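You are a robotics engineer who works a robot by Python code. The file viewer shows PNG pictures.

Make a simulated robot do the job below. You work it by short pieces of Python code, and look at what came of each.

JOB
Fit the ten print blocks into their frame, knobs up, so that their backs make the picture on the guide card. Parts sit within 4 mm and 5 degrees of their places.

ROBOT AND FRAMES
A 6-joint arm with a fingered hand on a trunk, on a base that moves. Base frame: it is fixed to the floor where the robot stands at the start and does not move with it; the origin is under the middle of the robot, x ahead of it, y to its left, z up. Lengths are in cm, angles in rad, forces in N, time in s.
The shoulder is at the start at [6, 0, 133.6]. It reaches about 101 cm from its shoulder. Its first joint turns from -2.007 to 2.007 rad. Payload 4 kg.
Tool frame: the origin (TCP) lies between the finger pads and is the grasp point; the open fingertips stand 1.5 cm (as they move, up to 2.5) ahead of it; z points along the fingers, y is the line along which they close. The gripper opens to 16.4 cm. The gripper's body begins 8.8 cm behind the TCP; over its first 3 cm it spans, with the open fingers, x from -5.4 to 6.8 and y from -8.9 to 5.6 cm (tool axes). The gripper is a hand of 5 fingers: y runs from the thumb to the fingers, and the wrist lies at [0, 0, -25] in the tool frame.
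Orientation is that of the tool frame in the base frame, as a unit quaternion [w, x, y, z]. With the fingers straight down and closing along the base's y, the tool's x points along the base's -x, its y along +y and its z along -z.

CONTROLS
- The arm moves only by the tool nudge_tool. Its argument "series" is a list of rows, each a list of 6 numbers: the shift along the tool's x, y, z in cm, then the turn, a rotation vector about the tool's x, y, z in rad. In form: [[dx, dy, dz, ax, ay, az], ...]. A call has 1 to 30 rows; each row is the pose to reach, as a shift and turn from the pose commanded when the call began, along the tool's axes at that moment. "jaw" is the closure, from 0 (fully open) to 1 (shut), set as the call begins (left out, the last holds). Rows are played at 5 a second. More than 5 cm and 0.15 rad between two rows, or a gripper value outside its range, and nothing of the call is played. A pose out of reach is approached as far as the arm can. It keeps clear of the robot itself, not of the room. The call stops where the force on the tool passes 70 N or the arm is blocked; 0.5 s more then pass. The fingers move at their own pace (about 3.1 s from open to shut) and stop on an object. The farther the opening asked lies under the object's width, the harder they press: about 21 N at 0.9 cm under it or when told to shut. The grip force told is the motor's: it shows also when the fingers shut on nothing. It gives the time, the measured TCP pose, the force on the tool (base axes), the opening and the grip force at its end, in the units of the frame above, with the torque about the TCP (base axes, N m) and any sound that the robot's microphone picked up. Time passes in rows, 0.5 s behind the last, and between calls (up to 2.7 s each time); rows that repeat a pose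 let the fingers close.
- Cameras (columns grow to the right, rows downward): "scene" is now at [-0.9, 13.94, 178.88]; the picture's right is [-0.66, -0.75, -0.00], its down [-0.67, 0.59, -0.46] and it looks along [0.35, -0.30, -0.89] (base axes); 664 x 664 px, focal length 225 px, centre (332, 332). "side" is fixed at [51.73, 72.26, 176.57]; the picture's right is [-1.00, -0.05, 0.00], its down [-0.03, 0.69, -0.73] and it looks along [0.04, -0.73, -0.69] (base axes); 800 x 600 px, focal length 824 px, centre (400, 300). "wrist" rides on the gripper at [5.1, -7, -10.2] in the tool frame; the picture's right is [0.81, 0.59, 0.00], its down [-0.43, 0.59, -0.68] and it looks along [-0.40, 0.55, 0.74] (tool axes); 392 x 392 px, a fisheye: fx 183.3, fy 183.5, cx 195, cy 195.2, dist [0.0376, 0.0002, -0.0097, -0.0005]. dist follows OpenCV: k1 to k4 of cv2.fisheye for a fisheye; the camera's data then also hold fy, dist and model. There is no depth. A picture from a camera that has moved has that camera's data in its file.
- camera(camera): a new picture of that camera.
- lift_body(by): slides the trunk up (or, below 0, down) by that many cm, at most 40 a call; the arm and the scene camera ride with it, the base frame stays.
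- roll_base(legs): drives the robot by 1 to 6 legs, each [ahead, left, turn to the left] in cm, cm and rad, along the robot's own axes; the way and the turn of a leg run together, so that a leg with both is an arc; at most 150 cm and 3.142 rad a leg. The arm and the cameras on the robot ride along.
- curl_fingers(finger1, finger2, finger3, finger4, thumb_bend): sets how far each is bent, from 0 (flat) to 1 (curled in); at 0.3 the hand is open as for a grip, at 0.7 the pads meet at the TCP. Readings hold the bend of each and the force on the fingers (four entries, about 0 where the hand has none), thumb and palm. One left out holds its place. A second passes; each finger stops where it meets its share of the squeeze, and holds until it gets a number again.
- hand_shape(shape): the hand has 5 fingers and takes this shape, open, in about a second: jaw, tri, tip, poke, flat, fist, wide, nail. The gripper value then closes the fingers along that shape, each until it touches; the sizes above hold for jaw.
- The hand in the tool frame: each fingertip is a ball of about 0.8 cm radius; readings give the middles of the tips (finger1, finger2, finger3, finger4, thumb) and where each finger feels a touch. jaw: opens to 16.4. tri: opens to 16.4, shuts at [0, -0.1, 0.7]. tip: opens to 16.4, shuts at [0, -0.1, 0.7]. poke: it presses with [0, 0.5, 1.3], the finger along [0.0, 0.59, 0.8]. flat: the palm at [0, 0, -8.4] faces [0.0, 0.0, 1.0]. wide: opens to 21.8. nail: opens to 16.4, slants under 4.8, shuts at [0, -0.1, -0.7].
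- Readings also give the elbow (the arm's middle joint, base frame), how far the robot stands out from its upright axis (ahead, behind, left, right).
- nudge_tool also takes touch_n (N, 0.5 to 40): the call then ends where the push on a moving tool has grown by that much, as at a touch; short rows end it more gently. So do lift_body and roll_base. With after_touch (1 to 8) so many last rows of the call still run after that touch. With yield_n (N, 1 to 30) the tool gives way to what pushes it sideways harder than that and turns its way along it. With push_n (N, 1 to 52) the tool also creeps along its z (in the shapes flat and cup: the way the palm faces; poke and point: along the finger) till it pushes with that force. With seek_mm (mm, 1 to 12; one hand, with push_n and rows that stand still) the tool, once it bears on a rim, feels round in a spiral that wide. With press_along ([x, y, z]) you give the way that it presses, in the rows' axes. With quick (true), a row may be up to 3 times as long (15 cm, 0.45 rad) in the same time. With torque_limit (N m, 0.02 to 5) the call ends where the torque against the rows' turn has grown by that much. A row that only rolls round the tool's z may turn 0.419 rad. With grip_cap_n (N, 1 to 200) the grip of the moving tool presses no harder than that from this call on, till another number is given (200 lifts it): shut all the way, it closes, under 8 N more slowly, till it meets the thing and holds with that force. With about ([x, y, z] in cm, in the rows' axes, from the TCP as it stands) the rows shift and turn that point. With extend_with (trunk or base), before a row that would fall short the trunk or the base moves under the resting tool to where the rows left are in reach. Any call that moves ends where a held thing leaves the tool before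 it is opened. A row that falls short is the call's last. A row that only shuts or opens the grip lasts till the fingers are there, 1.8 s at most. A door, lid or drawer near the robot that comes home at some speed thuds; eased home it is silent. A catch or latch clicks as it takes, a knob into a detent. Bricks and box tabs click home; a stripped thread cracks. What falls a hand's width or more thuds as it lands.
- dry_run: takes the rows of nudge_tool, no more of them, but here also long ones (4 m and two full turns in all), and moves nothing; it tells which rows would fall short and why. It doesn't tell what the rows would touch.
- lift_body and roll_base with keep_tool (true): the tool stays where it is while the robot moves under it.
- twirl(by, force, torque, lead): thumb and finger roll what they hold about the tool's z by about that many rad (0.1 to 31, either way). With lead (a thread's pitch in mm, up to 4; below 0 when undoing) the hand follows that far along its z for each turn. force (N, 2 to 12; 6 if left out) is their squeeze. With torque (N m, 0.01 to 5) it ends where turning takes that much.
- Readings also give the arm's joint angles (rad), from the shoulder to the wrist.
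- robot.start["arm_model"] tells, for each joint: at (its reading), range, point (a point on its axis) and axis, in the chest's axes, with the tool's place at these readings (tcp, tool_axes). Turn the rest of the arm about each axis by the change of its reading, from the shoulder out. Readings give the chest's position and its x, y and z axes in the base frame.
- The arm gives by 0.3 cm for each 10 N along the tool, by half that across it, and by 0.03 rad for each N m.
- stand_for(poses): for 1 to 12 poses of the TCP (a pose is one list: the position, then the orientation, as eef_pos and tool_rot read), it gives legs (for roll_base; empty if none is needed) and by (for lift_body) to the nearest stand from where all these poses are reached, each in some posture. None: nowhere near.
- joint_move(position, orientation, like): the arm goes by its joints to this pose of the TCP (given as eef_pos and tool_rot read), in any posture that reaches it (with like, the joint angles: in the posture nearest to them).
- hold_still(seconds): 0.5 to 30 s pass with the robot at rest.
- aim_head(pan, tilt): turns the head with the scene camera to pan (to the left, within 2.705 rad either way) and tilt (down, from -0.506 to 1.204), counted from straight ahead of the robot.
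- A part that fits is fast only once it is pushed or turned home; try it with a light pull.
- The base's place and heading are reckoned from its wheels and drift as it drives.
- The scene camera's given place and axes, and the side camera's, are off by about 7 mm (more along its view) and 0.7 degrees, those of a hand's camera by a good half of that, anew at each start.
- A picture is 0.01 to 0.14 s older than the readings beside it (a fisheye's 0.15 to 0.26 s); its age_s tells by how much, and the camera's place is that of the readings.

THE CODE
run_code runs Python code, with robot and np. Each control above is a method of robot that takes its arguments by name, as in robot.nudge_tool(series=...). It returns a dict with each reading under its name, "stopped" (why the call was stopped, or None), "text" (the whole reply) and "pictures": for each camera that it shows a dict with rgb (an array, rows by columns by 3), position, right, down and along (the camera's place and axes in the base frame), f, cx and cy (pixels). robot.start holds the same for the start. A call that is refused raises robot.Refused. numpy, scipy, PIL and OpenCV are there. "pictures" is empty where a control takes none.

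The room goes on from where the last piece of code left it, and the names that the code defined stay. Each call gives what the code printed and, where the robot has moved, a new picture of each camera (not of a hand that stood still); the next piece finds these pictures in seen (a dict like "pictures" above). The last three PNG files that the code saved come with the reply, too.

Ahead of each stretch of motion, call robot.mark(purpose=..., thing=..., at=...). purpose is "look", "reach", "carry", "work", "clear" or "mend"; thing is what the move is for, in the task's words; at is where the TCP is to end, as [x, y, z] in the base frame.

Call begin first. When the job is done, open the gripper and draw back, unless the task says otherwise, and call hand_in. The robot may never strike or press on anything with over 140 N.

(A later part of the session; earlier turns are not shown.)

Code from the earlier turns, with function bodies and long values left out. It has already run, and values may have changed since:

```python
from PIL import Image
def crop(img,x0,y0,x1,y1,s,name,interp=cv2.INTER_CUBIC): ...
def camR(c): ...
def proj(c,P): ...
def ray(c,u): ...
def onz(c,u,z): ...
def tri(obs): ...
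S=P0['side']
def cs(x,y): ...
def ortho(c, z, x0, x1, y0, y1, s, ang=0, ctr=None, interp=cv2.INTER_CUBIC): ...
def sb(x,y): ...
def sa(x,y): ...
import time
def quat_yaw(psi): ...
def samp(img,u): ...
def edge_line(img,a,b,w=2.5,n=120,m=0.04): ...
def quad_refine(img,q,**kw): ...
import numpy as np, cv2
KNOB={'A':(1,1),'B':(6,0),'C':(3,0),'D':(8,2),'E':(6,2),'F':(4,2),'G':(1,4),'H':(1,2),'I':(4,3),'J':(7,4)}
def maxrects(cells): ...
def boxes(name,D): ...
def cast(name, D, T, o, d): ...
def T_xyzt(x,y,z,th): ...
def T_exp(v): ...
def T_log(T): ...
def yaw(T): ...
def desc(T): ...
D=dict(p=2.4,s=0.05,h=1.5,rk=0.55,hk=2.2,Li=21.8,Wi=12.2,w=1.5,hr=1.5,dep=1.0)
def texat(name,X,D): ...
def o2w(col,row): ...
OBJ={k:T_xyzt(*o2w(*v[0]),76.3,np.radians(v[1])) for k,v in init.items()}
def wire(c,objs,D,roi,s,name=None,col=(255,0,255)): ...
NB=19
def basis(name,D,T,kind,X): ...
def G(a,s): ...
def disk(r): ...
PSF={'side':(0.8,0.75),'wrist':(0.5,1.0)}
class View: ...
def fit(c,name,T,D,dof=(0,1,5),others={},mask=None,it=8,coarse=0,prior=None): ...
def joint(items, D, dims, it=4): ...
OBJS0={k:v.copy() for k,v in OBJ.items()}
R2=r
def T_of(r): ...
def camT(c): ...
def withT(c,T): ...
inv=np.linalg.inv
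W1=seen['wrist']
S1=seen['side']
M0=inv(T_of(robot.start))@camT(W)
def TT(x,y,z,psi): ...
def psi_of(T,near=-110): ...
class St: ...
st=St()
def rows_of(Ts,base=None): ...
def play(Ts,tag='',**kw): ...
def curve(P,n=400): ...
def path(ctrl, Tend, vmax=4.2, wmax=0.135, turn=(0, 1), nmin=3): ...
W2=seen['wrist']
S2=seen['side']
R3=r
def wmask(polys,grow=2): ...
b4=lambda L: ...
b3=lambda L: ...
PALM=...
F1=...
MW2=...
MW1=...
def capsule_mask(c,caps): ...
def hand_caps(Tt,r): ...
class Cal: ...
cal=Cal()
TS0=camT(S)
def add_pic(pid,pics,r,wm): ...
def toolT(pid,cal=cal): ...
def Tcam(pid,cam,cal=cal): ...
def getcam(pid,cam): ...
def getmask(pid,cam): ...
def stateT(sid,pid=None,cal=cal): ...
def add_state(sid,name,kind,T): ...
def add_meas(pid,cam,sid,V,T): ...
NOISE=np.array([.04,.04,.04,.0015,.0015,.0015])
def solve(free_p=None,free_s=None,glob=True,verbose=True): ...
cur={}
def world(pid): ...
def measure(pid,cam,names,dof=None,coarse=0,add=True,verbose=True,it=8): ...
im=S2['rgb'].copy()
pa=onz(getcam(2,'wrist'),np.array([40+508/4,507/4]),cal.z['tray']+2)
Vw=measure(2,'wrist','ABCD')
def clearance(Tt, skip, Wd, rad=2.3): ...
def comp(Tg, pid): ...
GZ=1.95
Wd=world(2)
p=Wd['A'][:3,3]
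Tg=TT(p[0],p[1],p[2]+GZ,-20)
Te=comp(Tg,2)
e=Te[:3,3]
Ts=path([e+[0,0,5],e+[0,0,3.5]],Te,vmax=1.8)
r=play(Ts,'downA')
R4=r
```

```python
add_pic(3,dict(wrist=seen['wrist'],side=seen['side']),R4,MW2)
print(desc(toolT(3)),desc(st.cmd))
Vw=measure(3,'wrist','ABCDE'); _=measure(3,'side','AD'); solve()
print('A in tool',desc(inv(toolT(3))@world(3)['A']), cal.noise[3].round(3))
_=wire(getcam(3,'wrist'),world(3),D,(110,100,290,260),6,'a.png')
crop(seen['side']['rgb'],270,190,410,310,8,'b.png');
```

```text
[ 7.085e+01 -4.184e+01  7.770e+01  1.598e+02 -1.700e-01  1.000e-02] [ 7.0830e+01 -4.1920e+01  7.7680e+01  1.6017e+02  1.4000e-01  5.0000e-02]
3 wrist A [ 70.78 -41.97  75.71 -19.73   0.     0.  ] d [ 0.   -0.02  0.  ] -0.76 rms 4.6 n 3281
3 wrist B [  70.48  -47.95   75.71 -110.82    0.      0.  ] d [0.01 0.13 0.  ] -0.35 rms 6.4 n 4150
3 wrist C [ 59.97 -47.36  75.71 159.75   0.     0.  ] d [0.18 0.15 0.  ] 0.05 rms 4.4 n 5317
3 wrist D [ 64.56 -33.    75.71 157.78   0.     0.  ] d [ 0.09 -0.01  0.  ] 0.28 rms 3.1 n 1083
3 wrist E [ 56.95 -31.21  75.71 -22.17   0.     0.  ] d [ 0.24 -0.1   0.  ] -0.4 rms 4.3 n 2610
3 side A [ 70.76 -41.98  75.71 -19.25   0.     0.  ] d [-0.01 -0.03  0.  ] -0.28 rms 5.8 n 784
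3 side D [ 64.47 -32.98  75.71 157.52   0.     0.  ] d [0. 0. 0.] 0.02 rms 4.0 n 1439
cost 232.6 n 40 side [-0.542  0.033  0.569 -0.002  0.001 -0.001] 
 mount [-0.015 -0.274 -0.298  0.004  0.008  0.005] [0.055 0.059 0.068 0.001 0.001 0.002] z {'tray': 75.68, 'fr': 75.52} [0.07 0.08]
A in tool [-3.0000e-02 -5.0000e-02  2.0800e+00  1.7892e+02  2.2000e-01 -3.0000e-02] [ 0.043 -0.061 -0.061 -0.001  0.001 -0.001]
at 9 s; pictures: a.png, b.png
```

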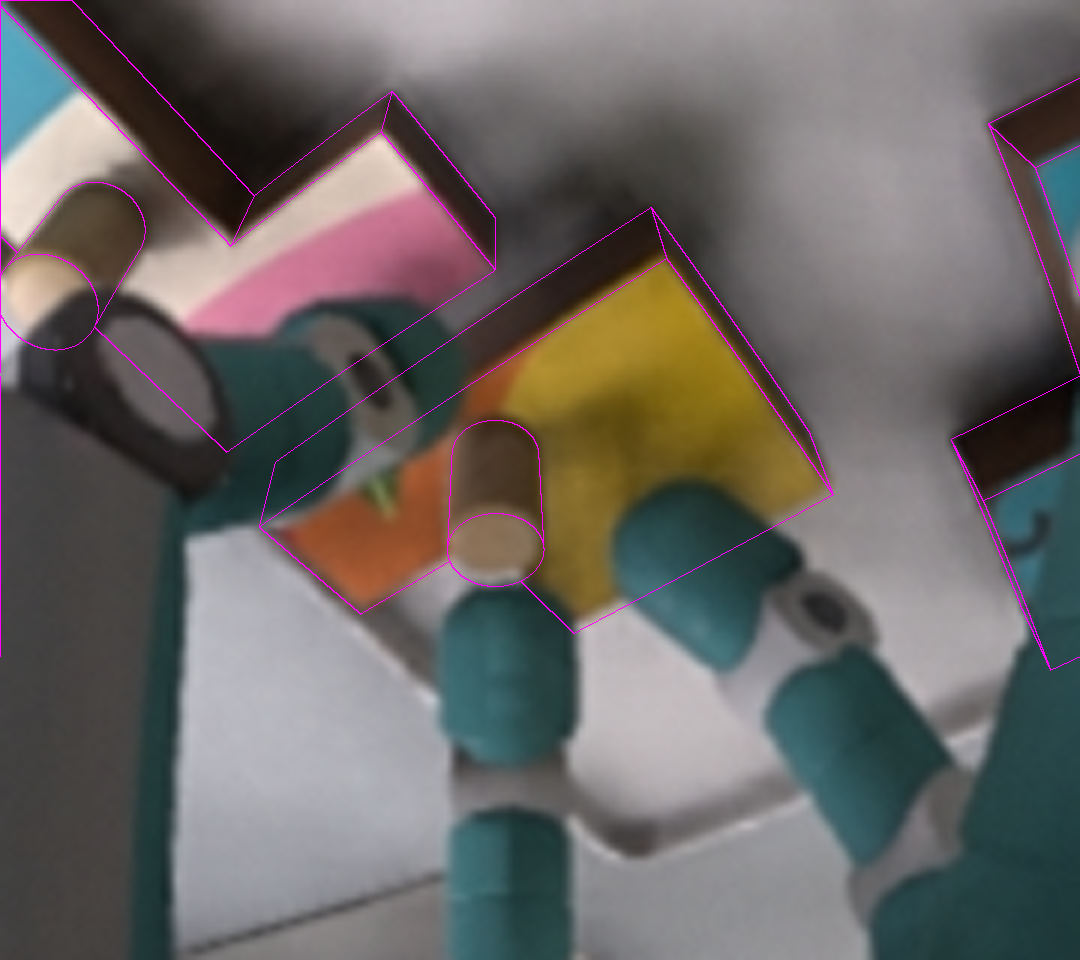

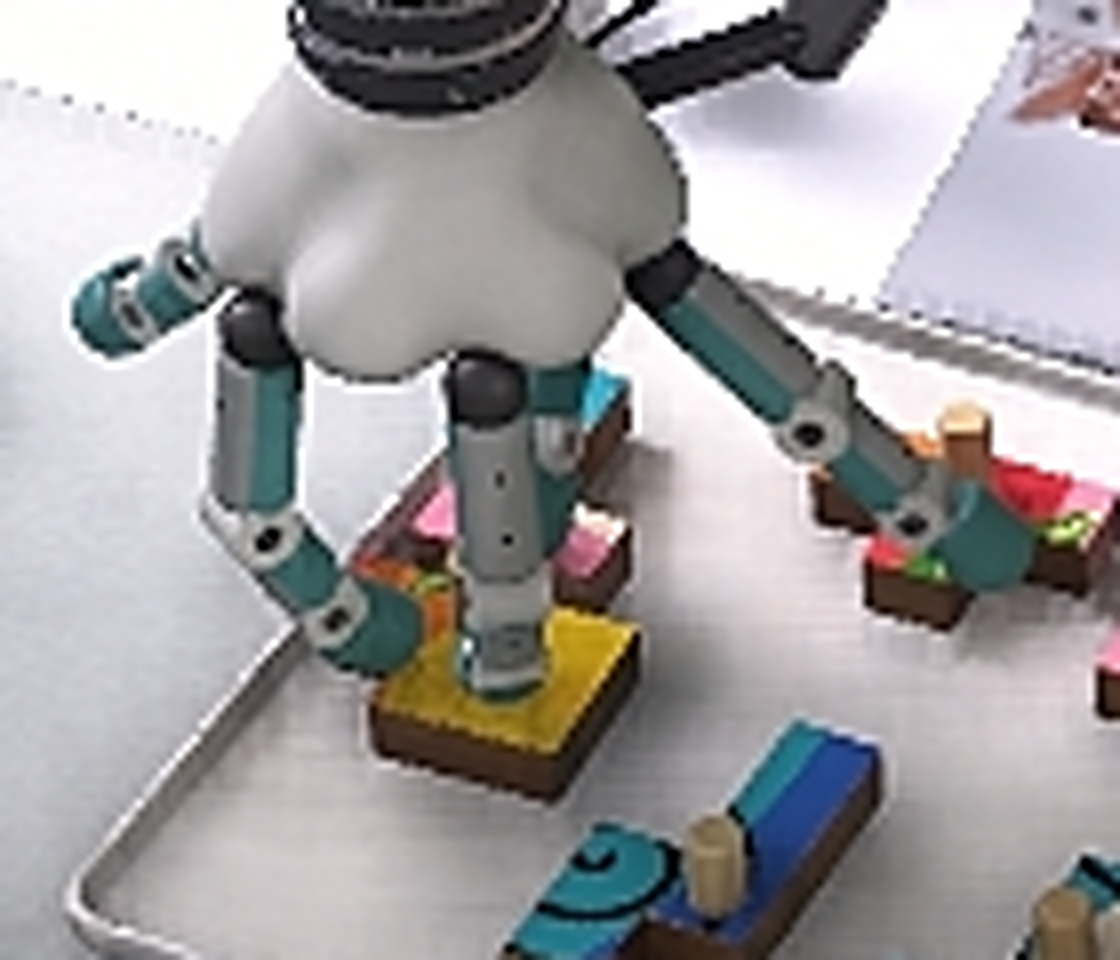

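```python
np.set_printoptions(suppress=True,linewidth=160)
r=play([st.cmd.copy()],'closeA',jaw=1.0,grip_cap_n=12); print(r['text'])
```

```text
closeA t 10.4 stop None pos [70.61, -41.8, 77.79] err [-0.22  0.12  0.11] [ 0.13  0.46 -0.2 ] F [-0.2, -0.1, 0.6] w 0.74 gf 8.4
t: 10.4
eef_pos: [70.61, -41.8, 77.79]
tool_rot: [-0.003, 0.174, 0.985, 0.001]
force: [-0.2, -0.1, 0.6]
mean force: [-0.21, 0.09, 0.29]
ft_torque: [0.01, -0.01, 0.0]
grip_width: 0.74
finger_force: 8.4
shape: tri
bend: [0.16, 0.68, 0.67, 0.15, 0.68]
finger forces: [0.1, 4.6, 6.0, 0.1, 8.7, 0.1]
fingertips: [[10.06, -3.19, 0.02], [0.6, 0.98, 0.62], [-0.79, 1.16, 0.73], [-10.13, -3.27, -0.22], [0.02, -1.08, 0.65]]
touch: [-, [0.23, 0.6, 0.74], [-0.45, 0.63, 0.74], -, [-0.13, -0.64, 0.7]]
joint angles: [0.531, 1.393, 0.0, 1.229, 0.0, 0.524, -1.752]
elbow: [50.25, -30.04, 136.14]
joints allow a turn about the tool's z of: [4.712, -1.222]
trunk travel left (down, up): [-86.4, 12.6]
robot x, y, heading: [14.26, -11.81, -0.001]
stands out: [66.7, 32.9, 30.8, 37.7]
chest position: [14.16, -11.95, 133.6]
chest axes: [[1.0, -0.0019, -0.0019], [0.0019, 1.0, 0.0005], [0.0019, -0.0005, 1.0]]
head pan, tilt: [-0.719, 1.093]
at 10 s; pictures: scene, wrist, side
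```

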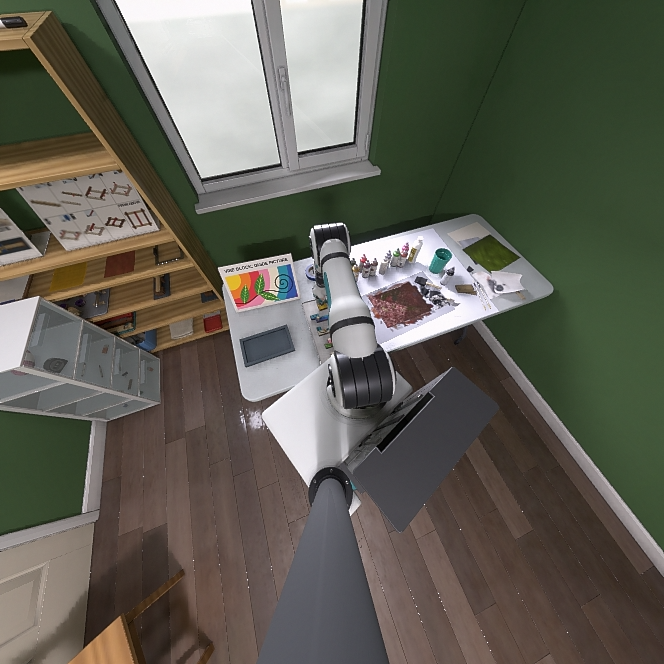

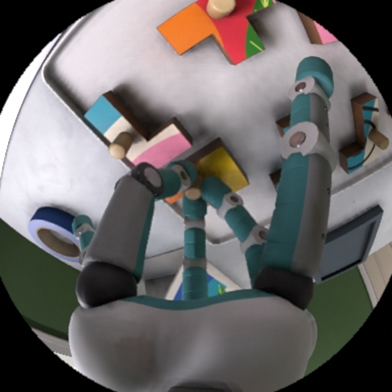

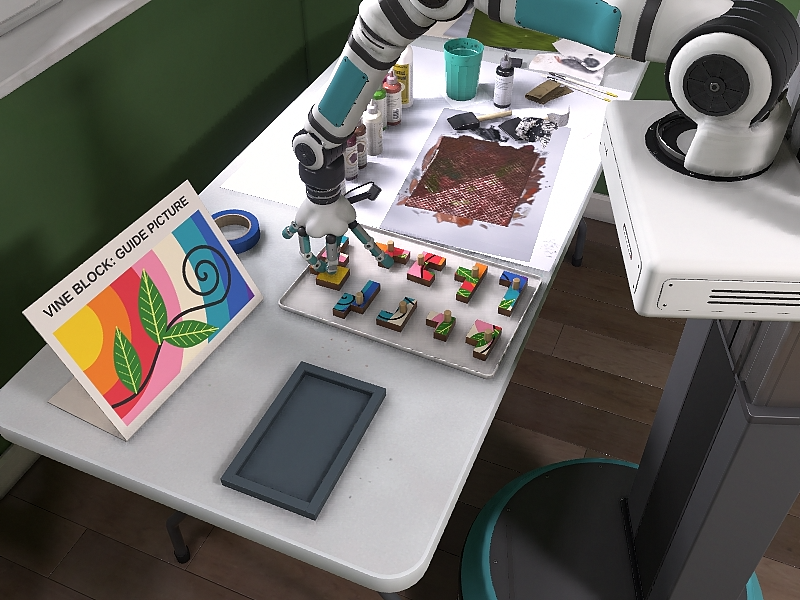

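```python
R5=r; W4=seen['wrist']
im=wire(W4,{},D,(60,40,350,310),4)
for x in range(60,350,10):
    cv2.line(im,((x-60)*4+2,0),((x-60)*4+2,8 if x%50 else 1080),(255,255,0),1)
    if x%50==0: cv2.putText(im,str(x),((x-60)*4+4,22),0,.5,(255,255,0))
for y in range(40,310,10):
    cv2.line(im,(0,(y-40)*4+2),(8 if y%50 else 1160,(y-40)*4+2),(255,255,0),1)
    if y%50==0: cv2.putText(im,str(y),(10,(y-40)*4-2),0,.5,(255,255,0))
Image.fromarray(im).save('a.png')
crop(W4['rgb'],130,120,280,250,8,'b.png');
```

```text
at 10 s; pictures: a.png, b.png
```

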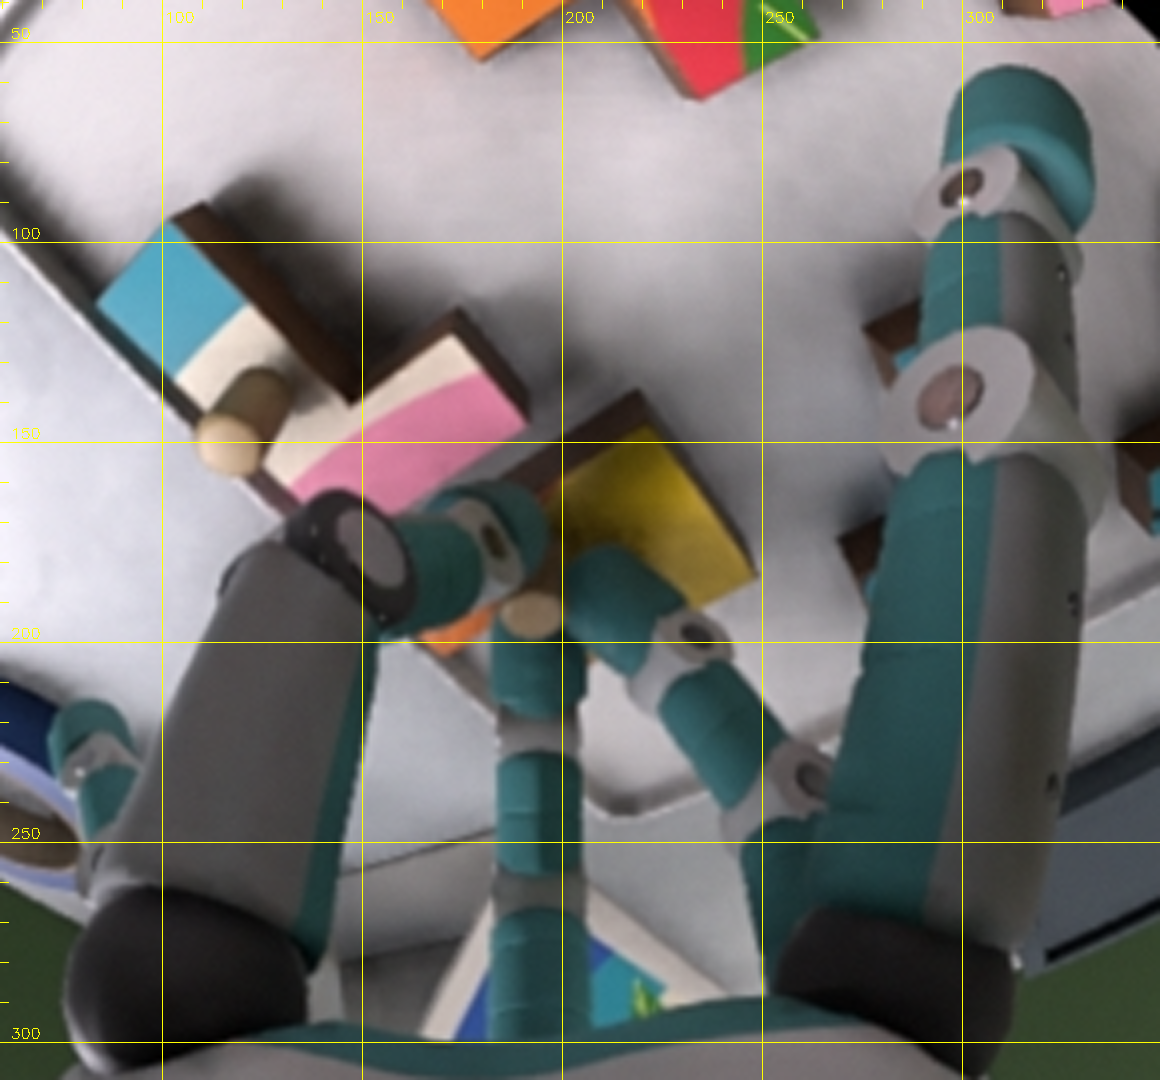

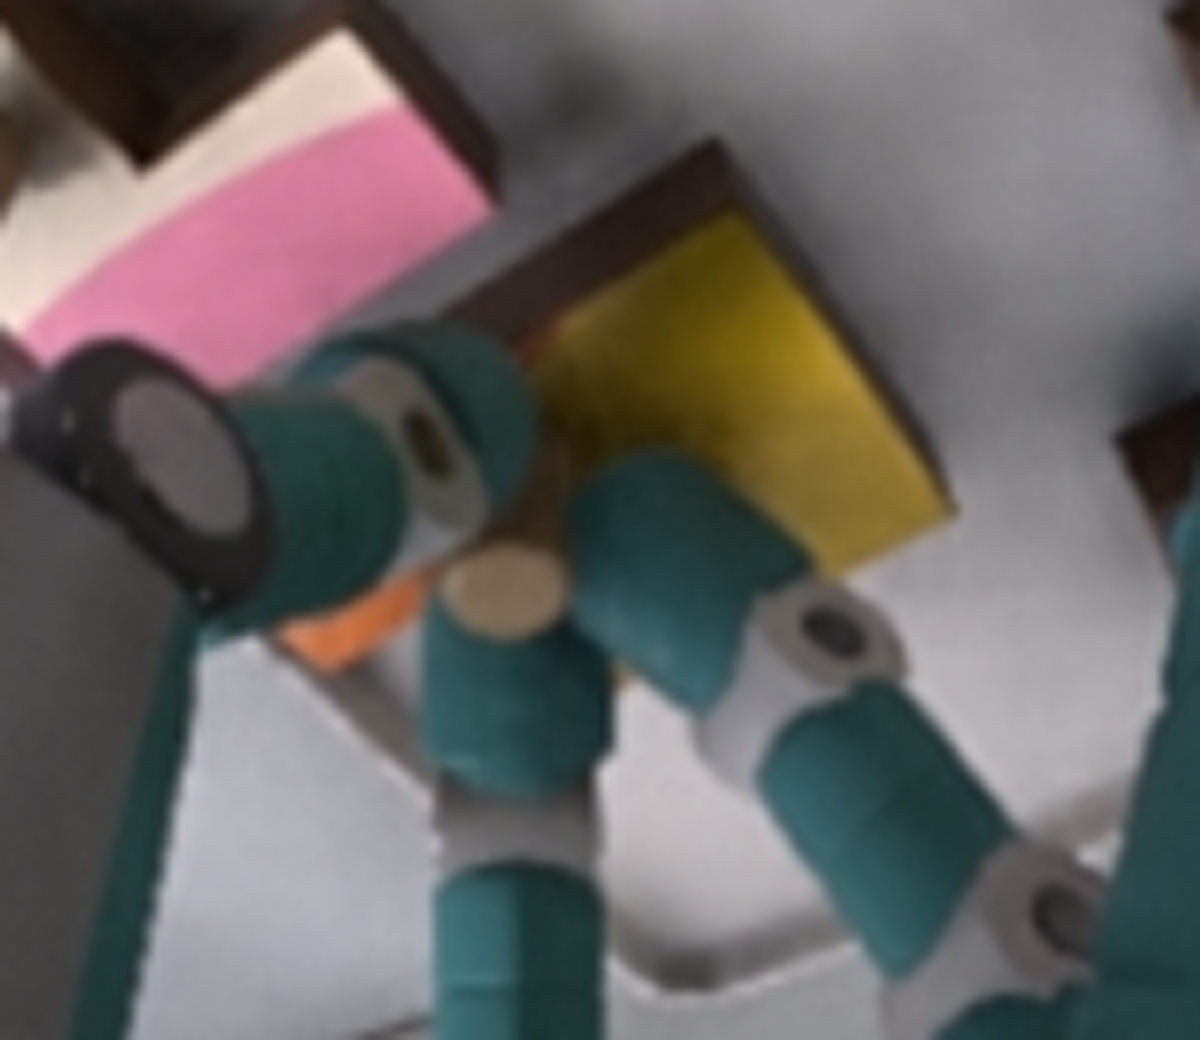

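```python
b8=lambda L:[(130+x/8,120+y/8) for x,y in L]
MH=wmask([PALM,[(296,72),(303,59),(313,55),(326,61),(333,80),(330,105),(329,140),(337,158),(331,175),(331,200),(322,270),(312,310),(250,290),(246,252),(266,235),(274,200),(282,160),(279,146),(289,128),(291,103),(287,95),(295,83)],
 b8([(540,420),(510,350),(440,320),(350,330),(280,385),(220,390),(170,350),(110,338),(50,365),(0,410),(-80,470),(-130,560),(-400,1120),(-420,1450),(50,1400),(160,900),(200,650),(280,625),(400,580),(480,535),(530,480)]),
 b8([(430,600),(470,635),(530,645),(575,610),(615,660),(608,1450),(420,1450)]),
 b8([(570,510),(600,462),(660,445),(720,475),(810,555),(880,600),(910,670),(1020,830),(1110,880),(1000,1200),(930,1100),(880,980),(760,800),(690,750),(690,710),(570,620)]),
 [(71,225),(78,214),(88,216),(95,232),(85,262),(78,245)]],grow=2)
add_pic(4,dict(wrist=seen['wrist'],side=seen['side']),R5,MH)
def hold(name,pid,Tw,sid=None):
    sid=sid or f'{name}h{pid}'; add_state(sid,name,'held',inv(toolT(pid))@Tw); cur[name]=sid
cal.noise[4]=T_log(inv(cal.pic[4]['T'])@toolT(3))
TA=world(4)['A']; hold('A',4,TA)
_=measure(4,'wrist','BCE'); solve([4],[],glob=False)
Vw=measure(4,'wrist','A',coarse=1.5); Vs=measure(4,'side','A',dof=(0,1,5)); solve()
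print(desc(world(4)['A']),desc(inv(toolT(4))@world(4)['A']),cal.sd[('s',cur['A'])].round(3),[round(m['chi'],1) for m in cal.meas if m['pid']==4])
Image.fromarray(np.concatenate([cv2.resize(V.show(),(1200,400)) for V in (Vw['A'],Vs['A'])],0)).save('a.png')
def slot(name,TF,bias=(0,0)):
    kc,kr=KNOB[name]; return TF@T_xyzt((kc-4)*2.4+bias[0],(2-kr)*2.4+bias[1],D['h']-D['dep'],0)
Tin=inv(toolT(4))@world(4)['A']; Tg=slot('A',world(4)['FR'])@inv(Tin); print(desc(Tg),psi_of(Tg))
```

```text
4 wrist B [  70.59  -48.04   75.68 -110.45    0.      0.  ] d [ 0.11 -0.    0.  ] 0.06 rms 4.6 n 4942
4 wrist C [ 59.85 -47.44  75.68 159.52   0.     0.  ] d [0.01 0.04 0.  ] -0.24 rms 4.2 n 5242
4 wrist E [ 56.63 -30.83  75.68 -21.2    0.     0.  ] d [-0.11  0.29  0.  ] 0.5 rms 4.7 n 2887
4 wrist A [ 70.82 -41.92  75.8  -18.38   0.53  -1.78] d [0.07 0.04 0.22] 0.69 rms 4.7 n 2227
4 side A [ 70.88 -41.97  75.59 -18.79  -0.14   0.16] d [ 0.12 -0.    0.  ] 0.29 rms 5.5 n 871
cost 288.2 n 45 side [-0.324  0.086  0.547 -0.001 -0.001 -0.002] 
 mount [-0.009 -0.277 -0.301  0.004  0.007  0.003] [0.054 0.058 0.068 0.001 0.001 0.002] z {'tray': 75.69, 'fr': 75.53} [0.07 0.08]
[ 70.88 -41.85  75.71 -18.5    0.22  -1.14] [ -0.09   0.06   1.96 178.32  -0.53  -1.14] [0.054 0.059 0.073 0.007 0.006 0.004] [1.6, 0.7, 1.7, 1.8, 1.2]
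[74.76  1.74 77.99 68.34 -1.25 -0.07] -111.67256386351366
at 10 s; pictures: a.png
```

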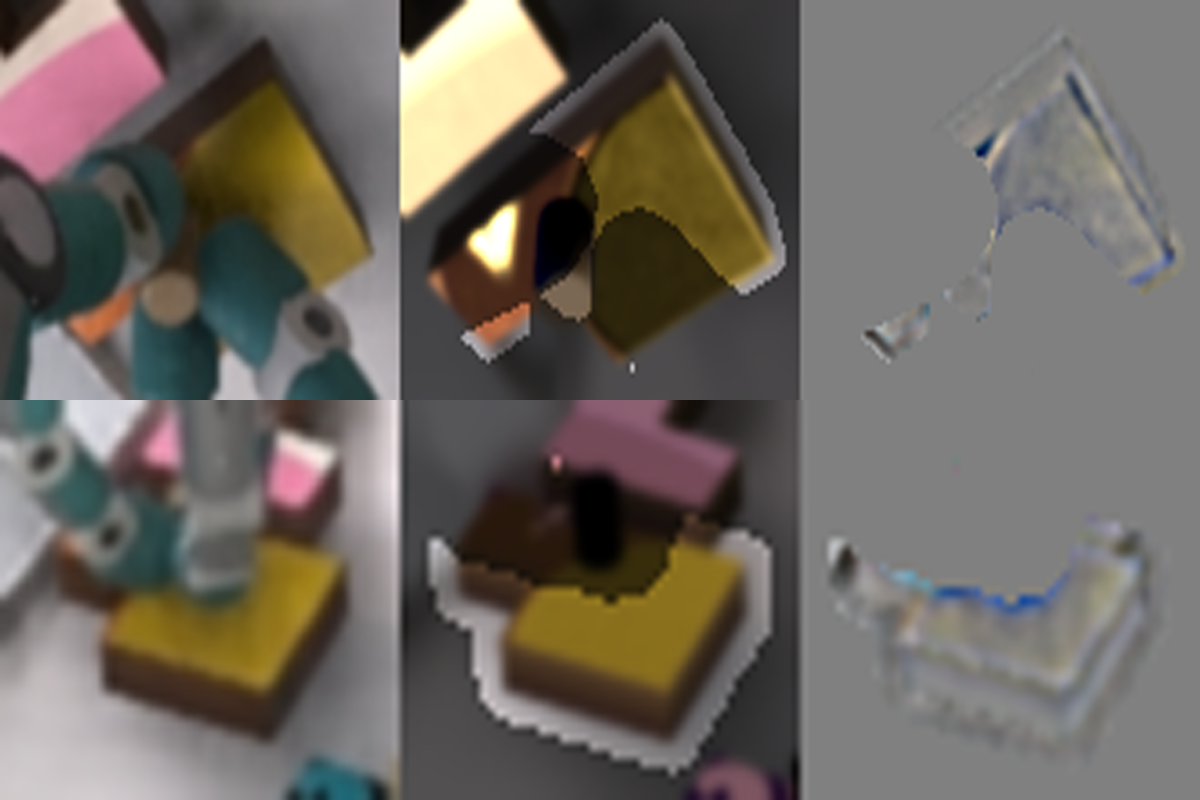

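```python
lib3=r'''
CL=[slice(0,5),slice(5,9),slice(9,14),slice(14,15),slice(15,16),slice(16,19)]
CID=np.concatenate([np.full(c.stop-c.start,i) for i,c in enumerate(CL)])
def setup(s,T,D):
    t,kd,X=cast(s.name,D,T,s.o,s.d); h=t<s.to
    B=s.Bo.copy(); B[h]=basis(s.name,D,T,kd[h],X[h]); al=(h|(s.to<1e5)).astype(np.float32)
    own=s.down(h.astype(np.float32))[...,0]>0
    s.reg=(cv2.dilate(own.astype(np.uint8),disk(s.grow))>0)&s.ok
    act=cv2.dilate(own.astype(np.uint8),disk(2)); s.idx=np.nonzero(np.repeat(np.repeat(act,s.ss,0),s.ss,1).ravel())[0]
    A=s.down(al)[...,0]; free=((cv2.dilate((A>0).astype(np.uint8),disk(2))==0)&s.ok).astype(np.float32)
    s.bg=(G(s.raw*free[...,None],2)+1e-3*G(s.raw*free[...,None],8)+1e-6*150)/(G(free,2)+1e-3*G(free,8)+1e-6)[...,None]
    Bb=s.blur(s.down(B)); bgp=G(s.bg*(1-A)[...,None],s.sig)
    big=(cv2.dilate(own.astype(np.uint8),disk(s.grow+3))>0)&s.ok
    Sf=np.ones((s.h,s.w,8),np.float32); Sf[...,7]=0; w=np.ones((s.h,s.w),np.float32)
    c0=np.zeros((NB,3)); c0[1:4]=230*np.eye(3); c0[5]=[70,48,38]; c0[9]=[130,105,75]; c0[13]=[175,145,110]; c0[14]=c0[15]=[65,75,85]; c0[16]=[40,45,50]
    lam=np.full(NB,.3); lam[:5]=6; lam[4]=15
    for it in range(3):
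        M=(Bb*Sf[...,CID])[big]; Y=(s.img-bgp*Sf[...,6:7]-Bb[...,:1]*Sf[...,7:8]*60)[big]; ww=w[big]
        col=np.linalg.solve((M*ww[:,None]).T@M+np.diag(lam),(M*ww[:,None]).T@Y+lam[:,None]*c0).astype(np.float32)
        if it==0 and Bb[...,0][big].sum()>30:
            tx=Bb[...,1:4][big]; c0[1:4]=np.eye(3)*((M[:,:5]@col[:5])*tx).sum()/(tx*tx).sum()
            col=np.linalg.solve(M.T@M+np.diag(lam),M.T@Y+lam[:,None]*c0).astype(np.float32)
        Ly=np.stack([Bb[...,c]@col[c] for c in CL]+[bgp,np.repeat(Bb[...,:1],3,2)*60],2)  # h,w,8,3
        r0=s.img-Ly[...,:7,:].sum(2); wb=w*big
        use=[i for i in range(8) if np.abs(Ly[...,i,:][big]).sum()>500]; Lu=Ly[:,:,use]; n=len(use)
        AA=np.einsum('hwic,hwjc->hwij',Lu,Lu)*wb[...,None,None]; bb=np.einsum('hwic,hwc->hwi',Lu,r0)*wb[...,None]
        Z=np.concatenate([AA.reshape(s.h,s.w,-1),bb],2); sg=max(3.0,s.sig*2.5)
        Z=np.concatenate([G(np.ascontiguousarray(Z[...,i:i+4]),sg).reshape(s.h,s.w,-1) for i in range(0,Z.shape[2],4)],2)
        x=np.zeros((s.h,s.w,n),np.float32); dm=cv2.dilate(big.astype(np.uint8),disk(2))>0; Zm=Z[dm]
        x[dm]=np.linalg.solve(Zm[:,:n*n].reshape(-1,n,n)+150*np.eye(n,dtype=np.float32),Zm[:,n*n:,None])[...,0]
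        Sf=np.ones((s.h,s.w,8),np.float32); Sf[...,7]=0; Sf[...,use]+=x
        s.syn=(Ly*Sf[...,None]).sum(2); e=np.linalg.norm(s.img-s.syn,axis=2); w=(1/(1+(e/25)**2)).astype(np.float32)
    s.col=col; s.Sf=Sf
    iy,ix=np.divmod(s.idx,s.w*s.ss); s.Si=Sf[iy//s.ss,ix//s.ss]
    s.Co=np.zeros((len(s.d),4),np.float32); m=np.nonzero(s.to<1e5)[0]; iy,ix=np.divmod(m,s.w*s.ss)
    s.Co[m,:3]=s.shade(s.Bo[m],Sf[iy//s.ss,ix//s.ss]); s.Co[m,3]=1; s.bg=s.bg*Sf[...,6:7]
def shade(s,B,S): return (B*S[:,CID])@s.col+B[:,:1]*S[:,7:8]*60
def render(s,T,D):
    t,kd,X=cast(s.name,D,T,s.o,s.d[s.idx]); h=t<s.to[s.idx]; Cc=s.Co.copy()
    Cc[s.idx[h],:3]=s.shade(basis(s.name,D,T,kd[h],X[h]),s.Si[h]); Cc[s.idx[h],3]=1
    A=s.down(Cc); return G(A[...,:3]+s.bg*(1-A[...,3:]),s.sig)
View.setup=setup; View.shade=shade; View.render=render
'''
exec(lib3); PSF['wrist']=(0.5,0.95)
def sheet(Vs,name='a.png',w=1200):
    ims=[V.show(z=4) for V in Vs]; Image.fromarray(np.concatenate([cv2.resize(a,(w,int(a.shape[0]*w/a.shape[1])),interpolation=cv2.INTER_CUBIC) for a in ims],0)).save(name)
t0=time.time()
keep=dict(cur)
cur['A']='A0'; _=measure(1,'side',list(OBJ),verbose=False); _=measure(1,'wrist','CDEFGHIJ',verbose=False)
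cur['A']='A1'; V2=measure(2,'wrist','ABCD'); _=measure(2,'side',list('ABDEFGHIJ')+['FR'],verbose=False); V3=measure(3,'wrist','ABCDE'); _=measure(3,'side','AD')
cur.update(keep); _=measure(4,'wrist','BCE'); Vw=measure(4,'wrist','A'); Vs=measure(4,'side','A',dof=(0,1,5)); solve(); print(time.time()-t0)
print([(m['pid'],m['cam'][0],m['sid'],round(m['chi'],1)) for m in cal.meas if m['chi']>1.2])
print(desc(stateT('A1')),desc(world(4)['A']),desc(inv(toolT(4))@world(4)['A']),cal.sd[('s',cur['A'])].round(3))
sheet([Vw['A'],Vs['A'],V3['C']])
print({k:v.round(3) for k,v in cal.noise.items()})
```

```text
2 wrist A [ 70.81 -41.93  75.69 -18.9    0.     0.  ] d [-0. -0.  0.] 0.11 rms 2.8 n 3334
2 wrist B [  70.53  -48.06   75.69 -110.44    0.      0.  ] d [ 0.01 -0.02  0.  ] 0.02 rms 3.5 n 3186
2 wrist C [ 59.86 -47.47  75.69 159.71   0.     0.  ] d [-0.   -0.01  0.  ] 0.02 rms 2.8 n 2049
2 wrist D [ 64.5  -32.95  75.69 157.58   0.     0.  ] d [-0.01  0.01  0.  ] -0.02 rms 2.2 n 3451
3 wrist A [ 70.77 -41.96  75.69 -19.1    0.     0.  ] d [-0.05 -0.04  0.  ] -0.09 rms 2.7 n 3266
3 wrist B [  70.49  -48.     75.69 -110.58    0.      0.  ] d [-0.03  0.03  0.  ] -0.12 rms 3.5 n 4104
3 wrist C [ 59.92 -47.44  75.69 159.83   0.     0.  ] d [0.05 0.02 0.  ] 0.15 rms 3.0 n 5264
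3 wrist D [ 64.5  -33.    75.69 157.71   0.     0.  ] d [-0.01 -0.03  0.  ] 0.12 rms 2.3 n 1098
3 wrist E [ 56.79 -31.13  75.69 -21.66   0.     0.  ] d [ 0.04 -0.04  0.  ] -0.09 rms 2.8 n 2567
3 side A [ 70.81 -41.92  75.69 -19.13   0.     0.  ] d [-0.01 -0.    0.  ] -0.11 rms 4.2 n 800
3 side D [ 64.51 -32.96  75.69 157.57   0.     0.  ] d [0. 0. 0.] -0.02 rms 2.9 n 1438
4 wrist B [  70.55  -48.05   75.69 -110.37    0.      0.  ] d [ 0.03 -0.01  0.  ] 0.08 rms 3.1 n 4980
4 wrist C [ 59.87 -47.46  75.69 159.63   0.     0.  ] d [0. 0. 0.] -0.05 rms 3.1 n 5286
4 wrist E [ 56.72 -31.03  75.69 -21.46   0.     0.  ] d [-0.03  0.06  0.  ] 0.11 rms 2.8 n 2952
4 wrist A [ 70.85 -41.8   75.71 -18.78   0.81   0.41] d [-0.03  0.05  0.01] -0.28 rms 2.1 n 2216
4 side A [ 70.84 -41.78  75.71 -19.45   0.22  -1.14] d [-0.03  0.07  0.  ] -0.95 rms 4.1 n 858
cost 175.4 n 45 side [-0.377  0.158  0.425 -0.001 -0.001  0.   ] 
 mount [ 0.038 -0.282 -0.351  0.002  0.007  0.005] [0.053 0.057 0.067 0.001 0.001 0.001] z {'tray': 75.73, 'fr': 75.58} [0.07 0.08]
31.366148471832275
[(3, 'w', 'A1', 1.2), (3, 'w', 'B0', 1.2)]
[ 70.8  -41.89  75.73 -19.06   0.    -0.  ] [ 70.85 -41.76  75.75 -19.     0.52   0.16] [ -0.01   0.11   1.89 178.78  -0.37   0.22] [0.053 0.057 0.07  0.005 0.004 0.003]
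{1: array([ 0.009,  0.001, -0.017,  0.001, -0.001, -0.003]), 2: array([-0.038,  0.064,  0.063, -0.001,  0.001,  0.003]), 3: array([ 0.013, -0.018, -0.1  , -0.   ,  0.002, -0.   ]), 4: array([ 0.017, -0.044,  0.054,  0.001, -0.001,  0.   ])}
at 10 s; pictures: a.png
```

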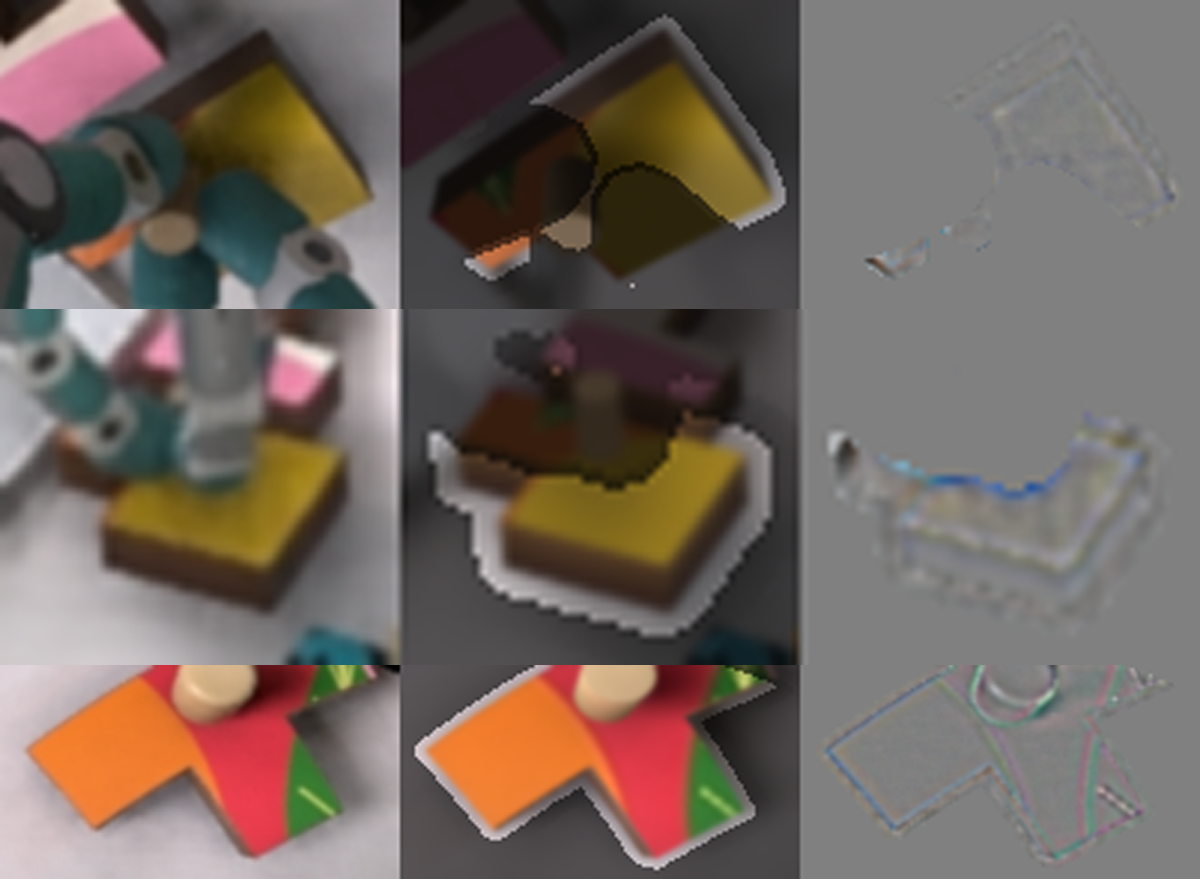

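```python
NOISE=np.array([.06,.06,.06,.002,.002,.002])
CARD=np.array([[108.8,-7.6,95.9],[93.1,-40.2,95.8],[81.8,-34.2,74.2],[97.6,-2.4,74.0]])
gu,gv=np.meshgrid(np.linspace(0,1,37),np.linspace(0,1,26)); gu=gu.ravel()[:,None]; gv=gv.ravel()[:,None]
CARDP=(CARD[0]*(1-gu)+CARD[1]*gu)*(1-gv)+(CARD[3]*(1-gu)+CARD[2]*gu)*gv
def hand_balls(rad):
    # spheres (x,y,z,r) in the tool frame; rad = distance of the gripping tips from the axis
    B=[]
    for a in np.radians([55,125,-90]):
        e=np.array([np.cos(a),np.sin(a)])
        for dr,z in [(0,.7),(.8,-.05),(1.6,-.8),(2.4,-2.4),(3.3,-4.2)]: B.append([*(e*(rad+dr)),z,.85])
    for sx in (1,-1):
        for p in [(11.2,-3.7,-.95),(10.7,-3.5,-.45),(10.05,-3.2,.05),(9.1,-2.9,-1.8),(8,-2.6,-3.5)]: B.append([sx*p[0],p[1],p[2],.9])
    B+=[[0,0,-11,6.5],[5.1,-7,-11.5,3]]
    return np.array(B)
def clearance(Tt,skip,Wd,rad=2.3):
    B=hand_balls(rad); q=B[:,:3]@Tt[:3,:3].T+Tt[:3,3]; out=[]
    for k,T in Wd.items():
        if k in(skip,'FR'): continue
        g=np.hypot(np.maximum(np.hypot(*(q[:,:2]-T[:2,3]).T)-.6,0),np.maximum(q[:,2]-T[2,3]-2,0))-B[:,3]; out.append((round(float(g.min()),2),k,int(g.argmin())))
    g=np.linalg.norm(q[:,None]-CARDP[None],axis=2).min(1)-B[:,3]; out.append((round(float(g.min()),2),'card',int(g.argmin())))
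    return min(out)
def block_pts(name):
    P=[]
    for lo,hi in boxes(name,D):
        P.append(np.stack(np.meshgrid(np.linspace(lo[0],hi[0],17),np.linspace(lo[1],hi[1],17),[lo[2]]),-1).reshape(-1,3))
    return np.concatenate(P)
def block_gap(name,Tb,Wd):
    # least gap of the carried block's underside to other knobs and block tops
    q=block_pts(name)@Tb[:3,:3].T+Tb[:3,3]; out=[]
    for k,T in Wd.items():
        if k in(name,'FR'): continue
        g=np.hypot(np.maximum(np.hypot(*(q[:,:2]-T[:2,3]).T)-.6,0),np.maximum(q[:,2]-T[2,3]-2,0)); out.append((round(float(g.min()),2),k))
    return min(out)
def carry_path(Te,zc=85.5):
    s=st.cmd[:3,3]; e=Te[:3,3]; up=lambda p,z:np.array([p[0],p[1],z])
    return path([up(s,s[2]+3.5),up(s,zc),up(s*.7+e*.3,zc+.5),up(s*.3+e*.7,zc+.5),up(e,zc),up(e,e[2]+2)],Te,turn=(.1,.88),vmax=4.0)
Wd=world(4); Tin=inv(toolT(4))@Wd['A']; Tg=slot('A',Wd['FR'])@inv(Tin)
Te=TT(Tg[0,3],Tg[1,3],Tg[2,3]+2.2,psi_of(Tg)); Ts=carry_path(Te)
for T in Ts: print(T[:3,3].round(1),round(psi_of(T)),clearance(T,'A',Wd,1.3),block_gap('A',T@Tin,Wd))
robot.mark(purpose='carry',thing='print block with the yellow sun',at=[float(v) for v in Tg[:3,3].round(1)])
r=play(Ts,'carryA'); print(r['text'])
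```

```text
[ 70.8 -41.9  79.4] -20 (2.9, 'B', 12) (4.25, 'B')
[ 70.9 -41.4  82.6] -20 (5.48, 'B', 10) (4.92, 'B')
[ 71.1 -39.   84.8] -27 (7.89, 'D', 17) (5.74, 'D')
[ 71.4 -35.7  85.5] -34 (7.28, 'D', 17) (5.39, 'D')
[ 71.7 -32.4  85.8] -42 (8.42, 'D', 17) (5.91, 'D')
[ 72.  -29.1  85.9] -49 (9.07, 'D', 10) (8.01, 'D')
[ 72.3 -25.7  85.9] -57 (10.45, 'card', 22) (10.02, 'D')
[ 72.6 -22.4  86. ] -64 (11.26, 'D', 22) (11.57, 'D')
[ 72.8 -19.   86. ] -71 (10.93, 'D', 22) (13.58, 'D')
[ 73.1 -15.7  86. ] -79 (11.49, 'D', 21) (16.04, 'D')
[ 73.4 -12.4  85.9] -86 (12.87, 'D', 20) (18.82, 'D')
[73.7 -9.  85.8] -94 (15.12, 'D', 20) (21.82, 'D')
[74.  -5.7 85.7] -101 (18.08, 'D', 20) (24.99, 'D')
[74.3 -2.4 85.3] -109 (20.99, 'card', 7) (28.24, 'D')
[74.6  0.9 83.8] -111 (21.38, 'card', 7) (31.24, 'D')
[74.7  1.8 81.3] -111 (20.58, 'card', 7) (31.93, 'D')
[74.7  1.8 80.2] -111 (20.13, 'card', 8) (31.95, 'D')
carryA t 14.3 stop None pos [74.38, 1.95, 80.35] err [-0.31  0.18  0.18] [-0.03 -0.16  0.23] F [-0.3, 0.7, 0.2] w 0.75 gf 12.4
t: 14.3
eef_pos: [74.38, 1.95, 80.35]
tool_rot: [0.001, 0.825, 0.566, 0.001]
force: [-0.3, 0.7, 0.2]
ft_torque: [-0.03, 0.01, 0.01]
grip_width: 0.75
finger_force: 12.4
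shape: tri
bend: [0.27, 0.69, 0.67, 0.27, 0.68]
finger forces: [0.0, 5.8, 8.5, 0.1, 11.7, 0.0]
fingertips: [[9.05, -2.93, 0.46], [0.8, 0.89, 0.64], [-0.79, 1.16, 0.73], [-8.86, -2.89, 0.48], [0.01, -1.09, 0.61]]
touch: [-, [0.21, 0.59, 0.68], [-0.54, 0.65, 0.66], -, [-0.09, -0.63, 0.59]]
joint angles: [-0.251, 1.276, 0.0, 1.412, 0.0, 0.449, 0.616]
elbow: [53.73, -3.15, 139.89]
joints allow a turn about the tool's z of: [2.269, -3.491]
trunk travel left (down, up): [-86.4, 12.6]
robot x, y, heading: [14.26, -11.81, -0.001]
stands out: [66.4, 32.9, 30.8, 30.8]
chest position: [14.14, -11.67, 133.58]
chest axes: [[1.0, -0.0018, -0.0021], [0.0018, 1.0, -0.0015], [0.0021, 0.0015, 1.0]]
head pan, tilt: [-0.719, 1.093]
at 14 s; pictures: scene, wrist, side
```

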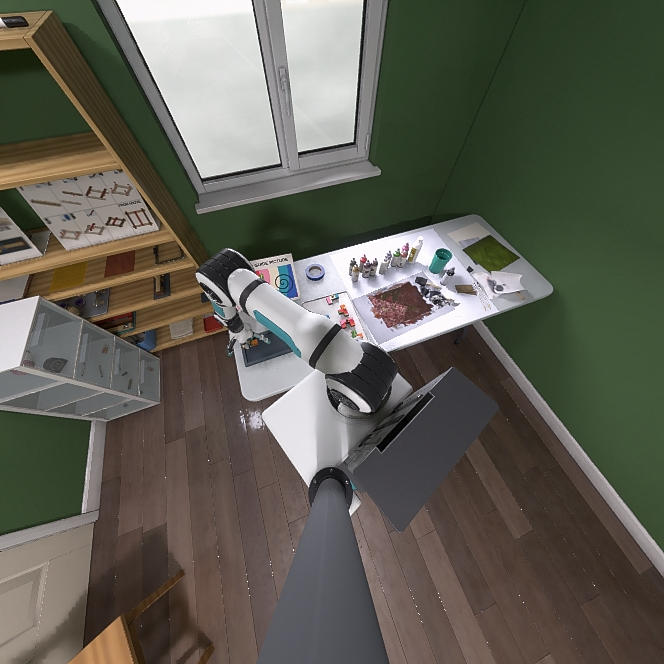

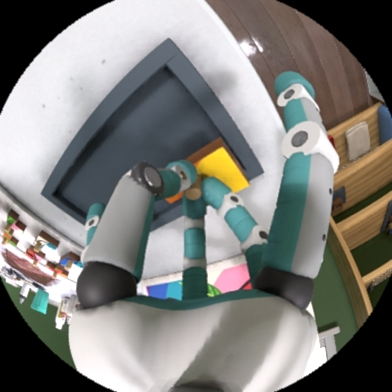

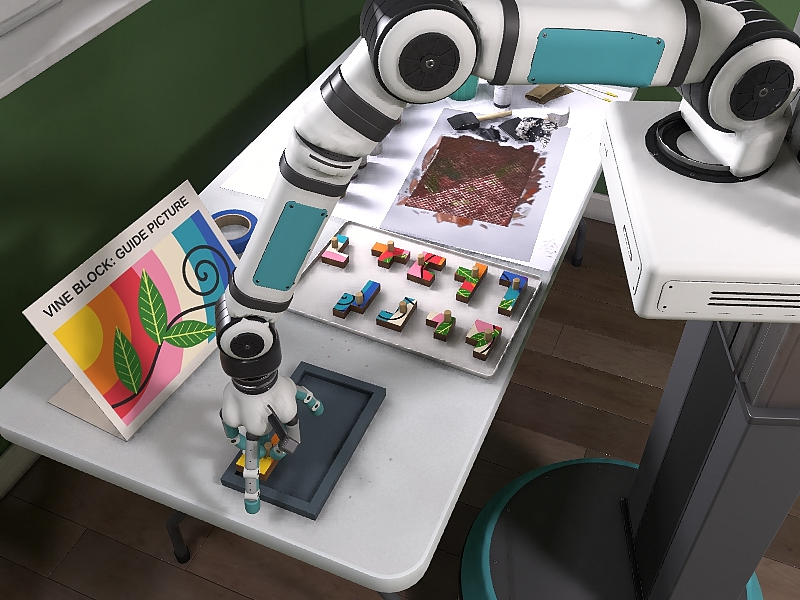

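```python
R6=r
MH=MH|wmask([[(274,85),(279,73),(292,70),(306,76),(315,95),(320,125),(300,150),(281,140),(283,115),(277,102)],[(86,212),(92,202),(102,203),(106,215),(95,245),(82,245)]],grow=2)
def snap(r,wm):
    pid=max(cal.pic)+1; add_pic(pid,dict(wrist=seen['wrist'],side=seen['side']),r,wm); return pid
def rehold(name,pid,pprev): 
    Tin=inv(toolT(pprev))@stateT(cur[name],pprev); hold(name,pid,toolT(pid)@Tin)
def masked(pid,cam,roi,s,name):
    c=getcam(pid,cam); im=c['rgb'].copy(); m=getmask(pid,cam); im[m]=(im[m]*0.6+[0,0,60]).astype(np.uint8); return wire({**c,'rgb':im},world(pid),D,roi,s,name)
p5=snap(r,MH); rehold('A',p5,4); print(desc(toolT(p5)),desc(st.cmd))
Vw=measure(p5,'wrist',['FR','A'],coarse=1.5); Vs=measure(p5,'side',['FR','A'],dof=(0,1,5),coarse=1); solve()
Vw=measure(p5,'wrist',['FR','A']); Vs=measure(p5,'side',['FR','A'],dof=(0,1,5)); solve()
print([(m['pid'],m['cam'][0],m['sid'],round(m['chi'],1)) for m in cal.meas if m['chi']>1.2 or m['pid']==p5], cal.noise[p5].round(3))
Wd=world(p5); print('in tool',desc(inv(toolT(p5))@Wd['A']),'vs slot',desc(inv(slot('A',Wd['FR']))@Wd['A']), 'wrist only',desc(inv(slot('A',Vw['FR'].T))@Vw['A'].T))
_=masked(p5,'wrist',(30,30,330,280),4,'b.png'); _=masked(p5,'side',(200,350,400,530),6,'c.png'); sheet([Vw['A'],Vs['A'],Vw['FR']])
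```

```text
[74.5   2.07 80.25 68.88 -0.12 -0.08] [74.69  1.77 80.17 68.68  0.    0.  ]
5 wrist FR [  70.23   -4.25   75.58 -110.01    0.      0.  ] d [ 0.17 -0.01  0.  ] 0.09 rms 2.5 n 19185
5 wrist A [  74.57    2.06   78.47 -110.32    0.55   -1.8 ] d [-0.03  0.04  0.1 ] -0.4 rms 3.1 n 2227
5 side FR [  70.07   -4.24   75.58 -110.06    0.      0.  ] d [ 0. -0.  0.] 0.03 rms 2.1 n 10771
5 side A [  74.48    2.04   78.36 -111.08    0.2    -0.34] d [-0.13  0.02  0.  ] -1.18 rms 3.6 n 443
cost 169.8 n 49 side [-0.557  0.159  0.45  -0.001  0.     0.001] 
 mount [ 0.02  -0.286 -0.347  0.001  0.005  0.006] [0.05  0.053 0.058 0.001 0.001 0.001] z {'tray': 75.71, 'fr': 75.56} [0.07 0.07]
5 wrist FR [  70.16   -4.27   75.56 -110.17    0.      0.  ] d [0.   0.01 0.  ] -0.0 rms 2.4 n 19130
5 wrist A [  74.51    2.05   78.51 -110.44    0.56   -1.79] d [-0.02  0.01  0.04] 0.02 rms 3.1 n 2231
5 side FR [  70.15   -4.28   75.56 -110.14    0.      0.  ] d [ 0.   -0.01  0.  ] 0.03 rms 2.0 n 10685
5 side A [  74.54    2.07   78.47 -110.69    0.43   -1.62] d [0.01 0.03 0.  ] -0.23 rms 3.8 n 447
cost 173.4 n 49 side [-0.556  0.18   0.459 -0.001  0.     0.001] 
 mount [ 0.024 -0.289 -0.352  0.001  0.005  0.006] [0.05  0.053 0.058 0.001 0.001 0.001] z {'tray': 75.71, 'fr': 75.54} [0.07 0.07]
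[(3, 'w', 'A1', 1.2), (3, 'w', 'B0', 1.3), (5, 'w', 'FR0', 0.7), (5, 'w', 'Ah5', 0.5), (5, 's', 'FR0', 0.5), (5, 's', 'Ah5', 0.8)] [-0.002 -0.023 -0.056 -0.    -0.002  0.   ]
in tool [  0.     0.05   1.8  179.23  -1.6    1.05] vs slot [-0.25 -0.48  2.47 -0.23  1.37  1.1 ] wrist only [-0.23 -0.49  2.44 -0.28  1.49  1.14]
at 14 s; pictures: b.png, c.png, a.png
```

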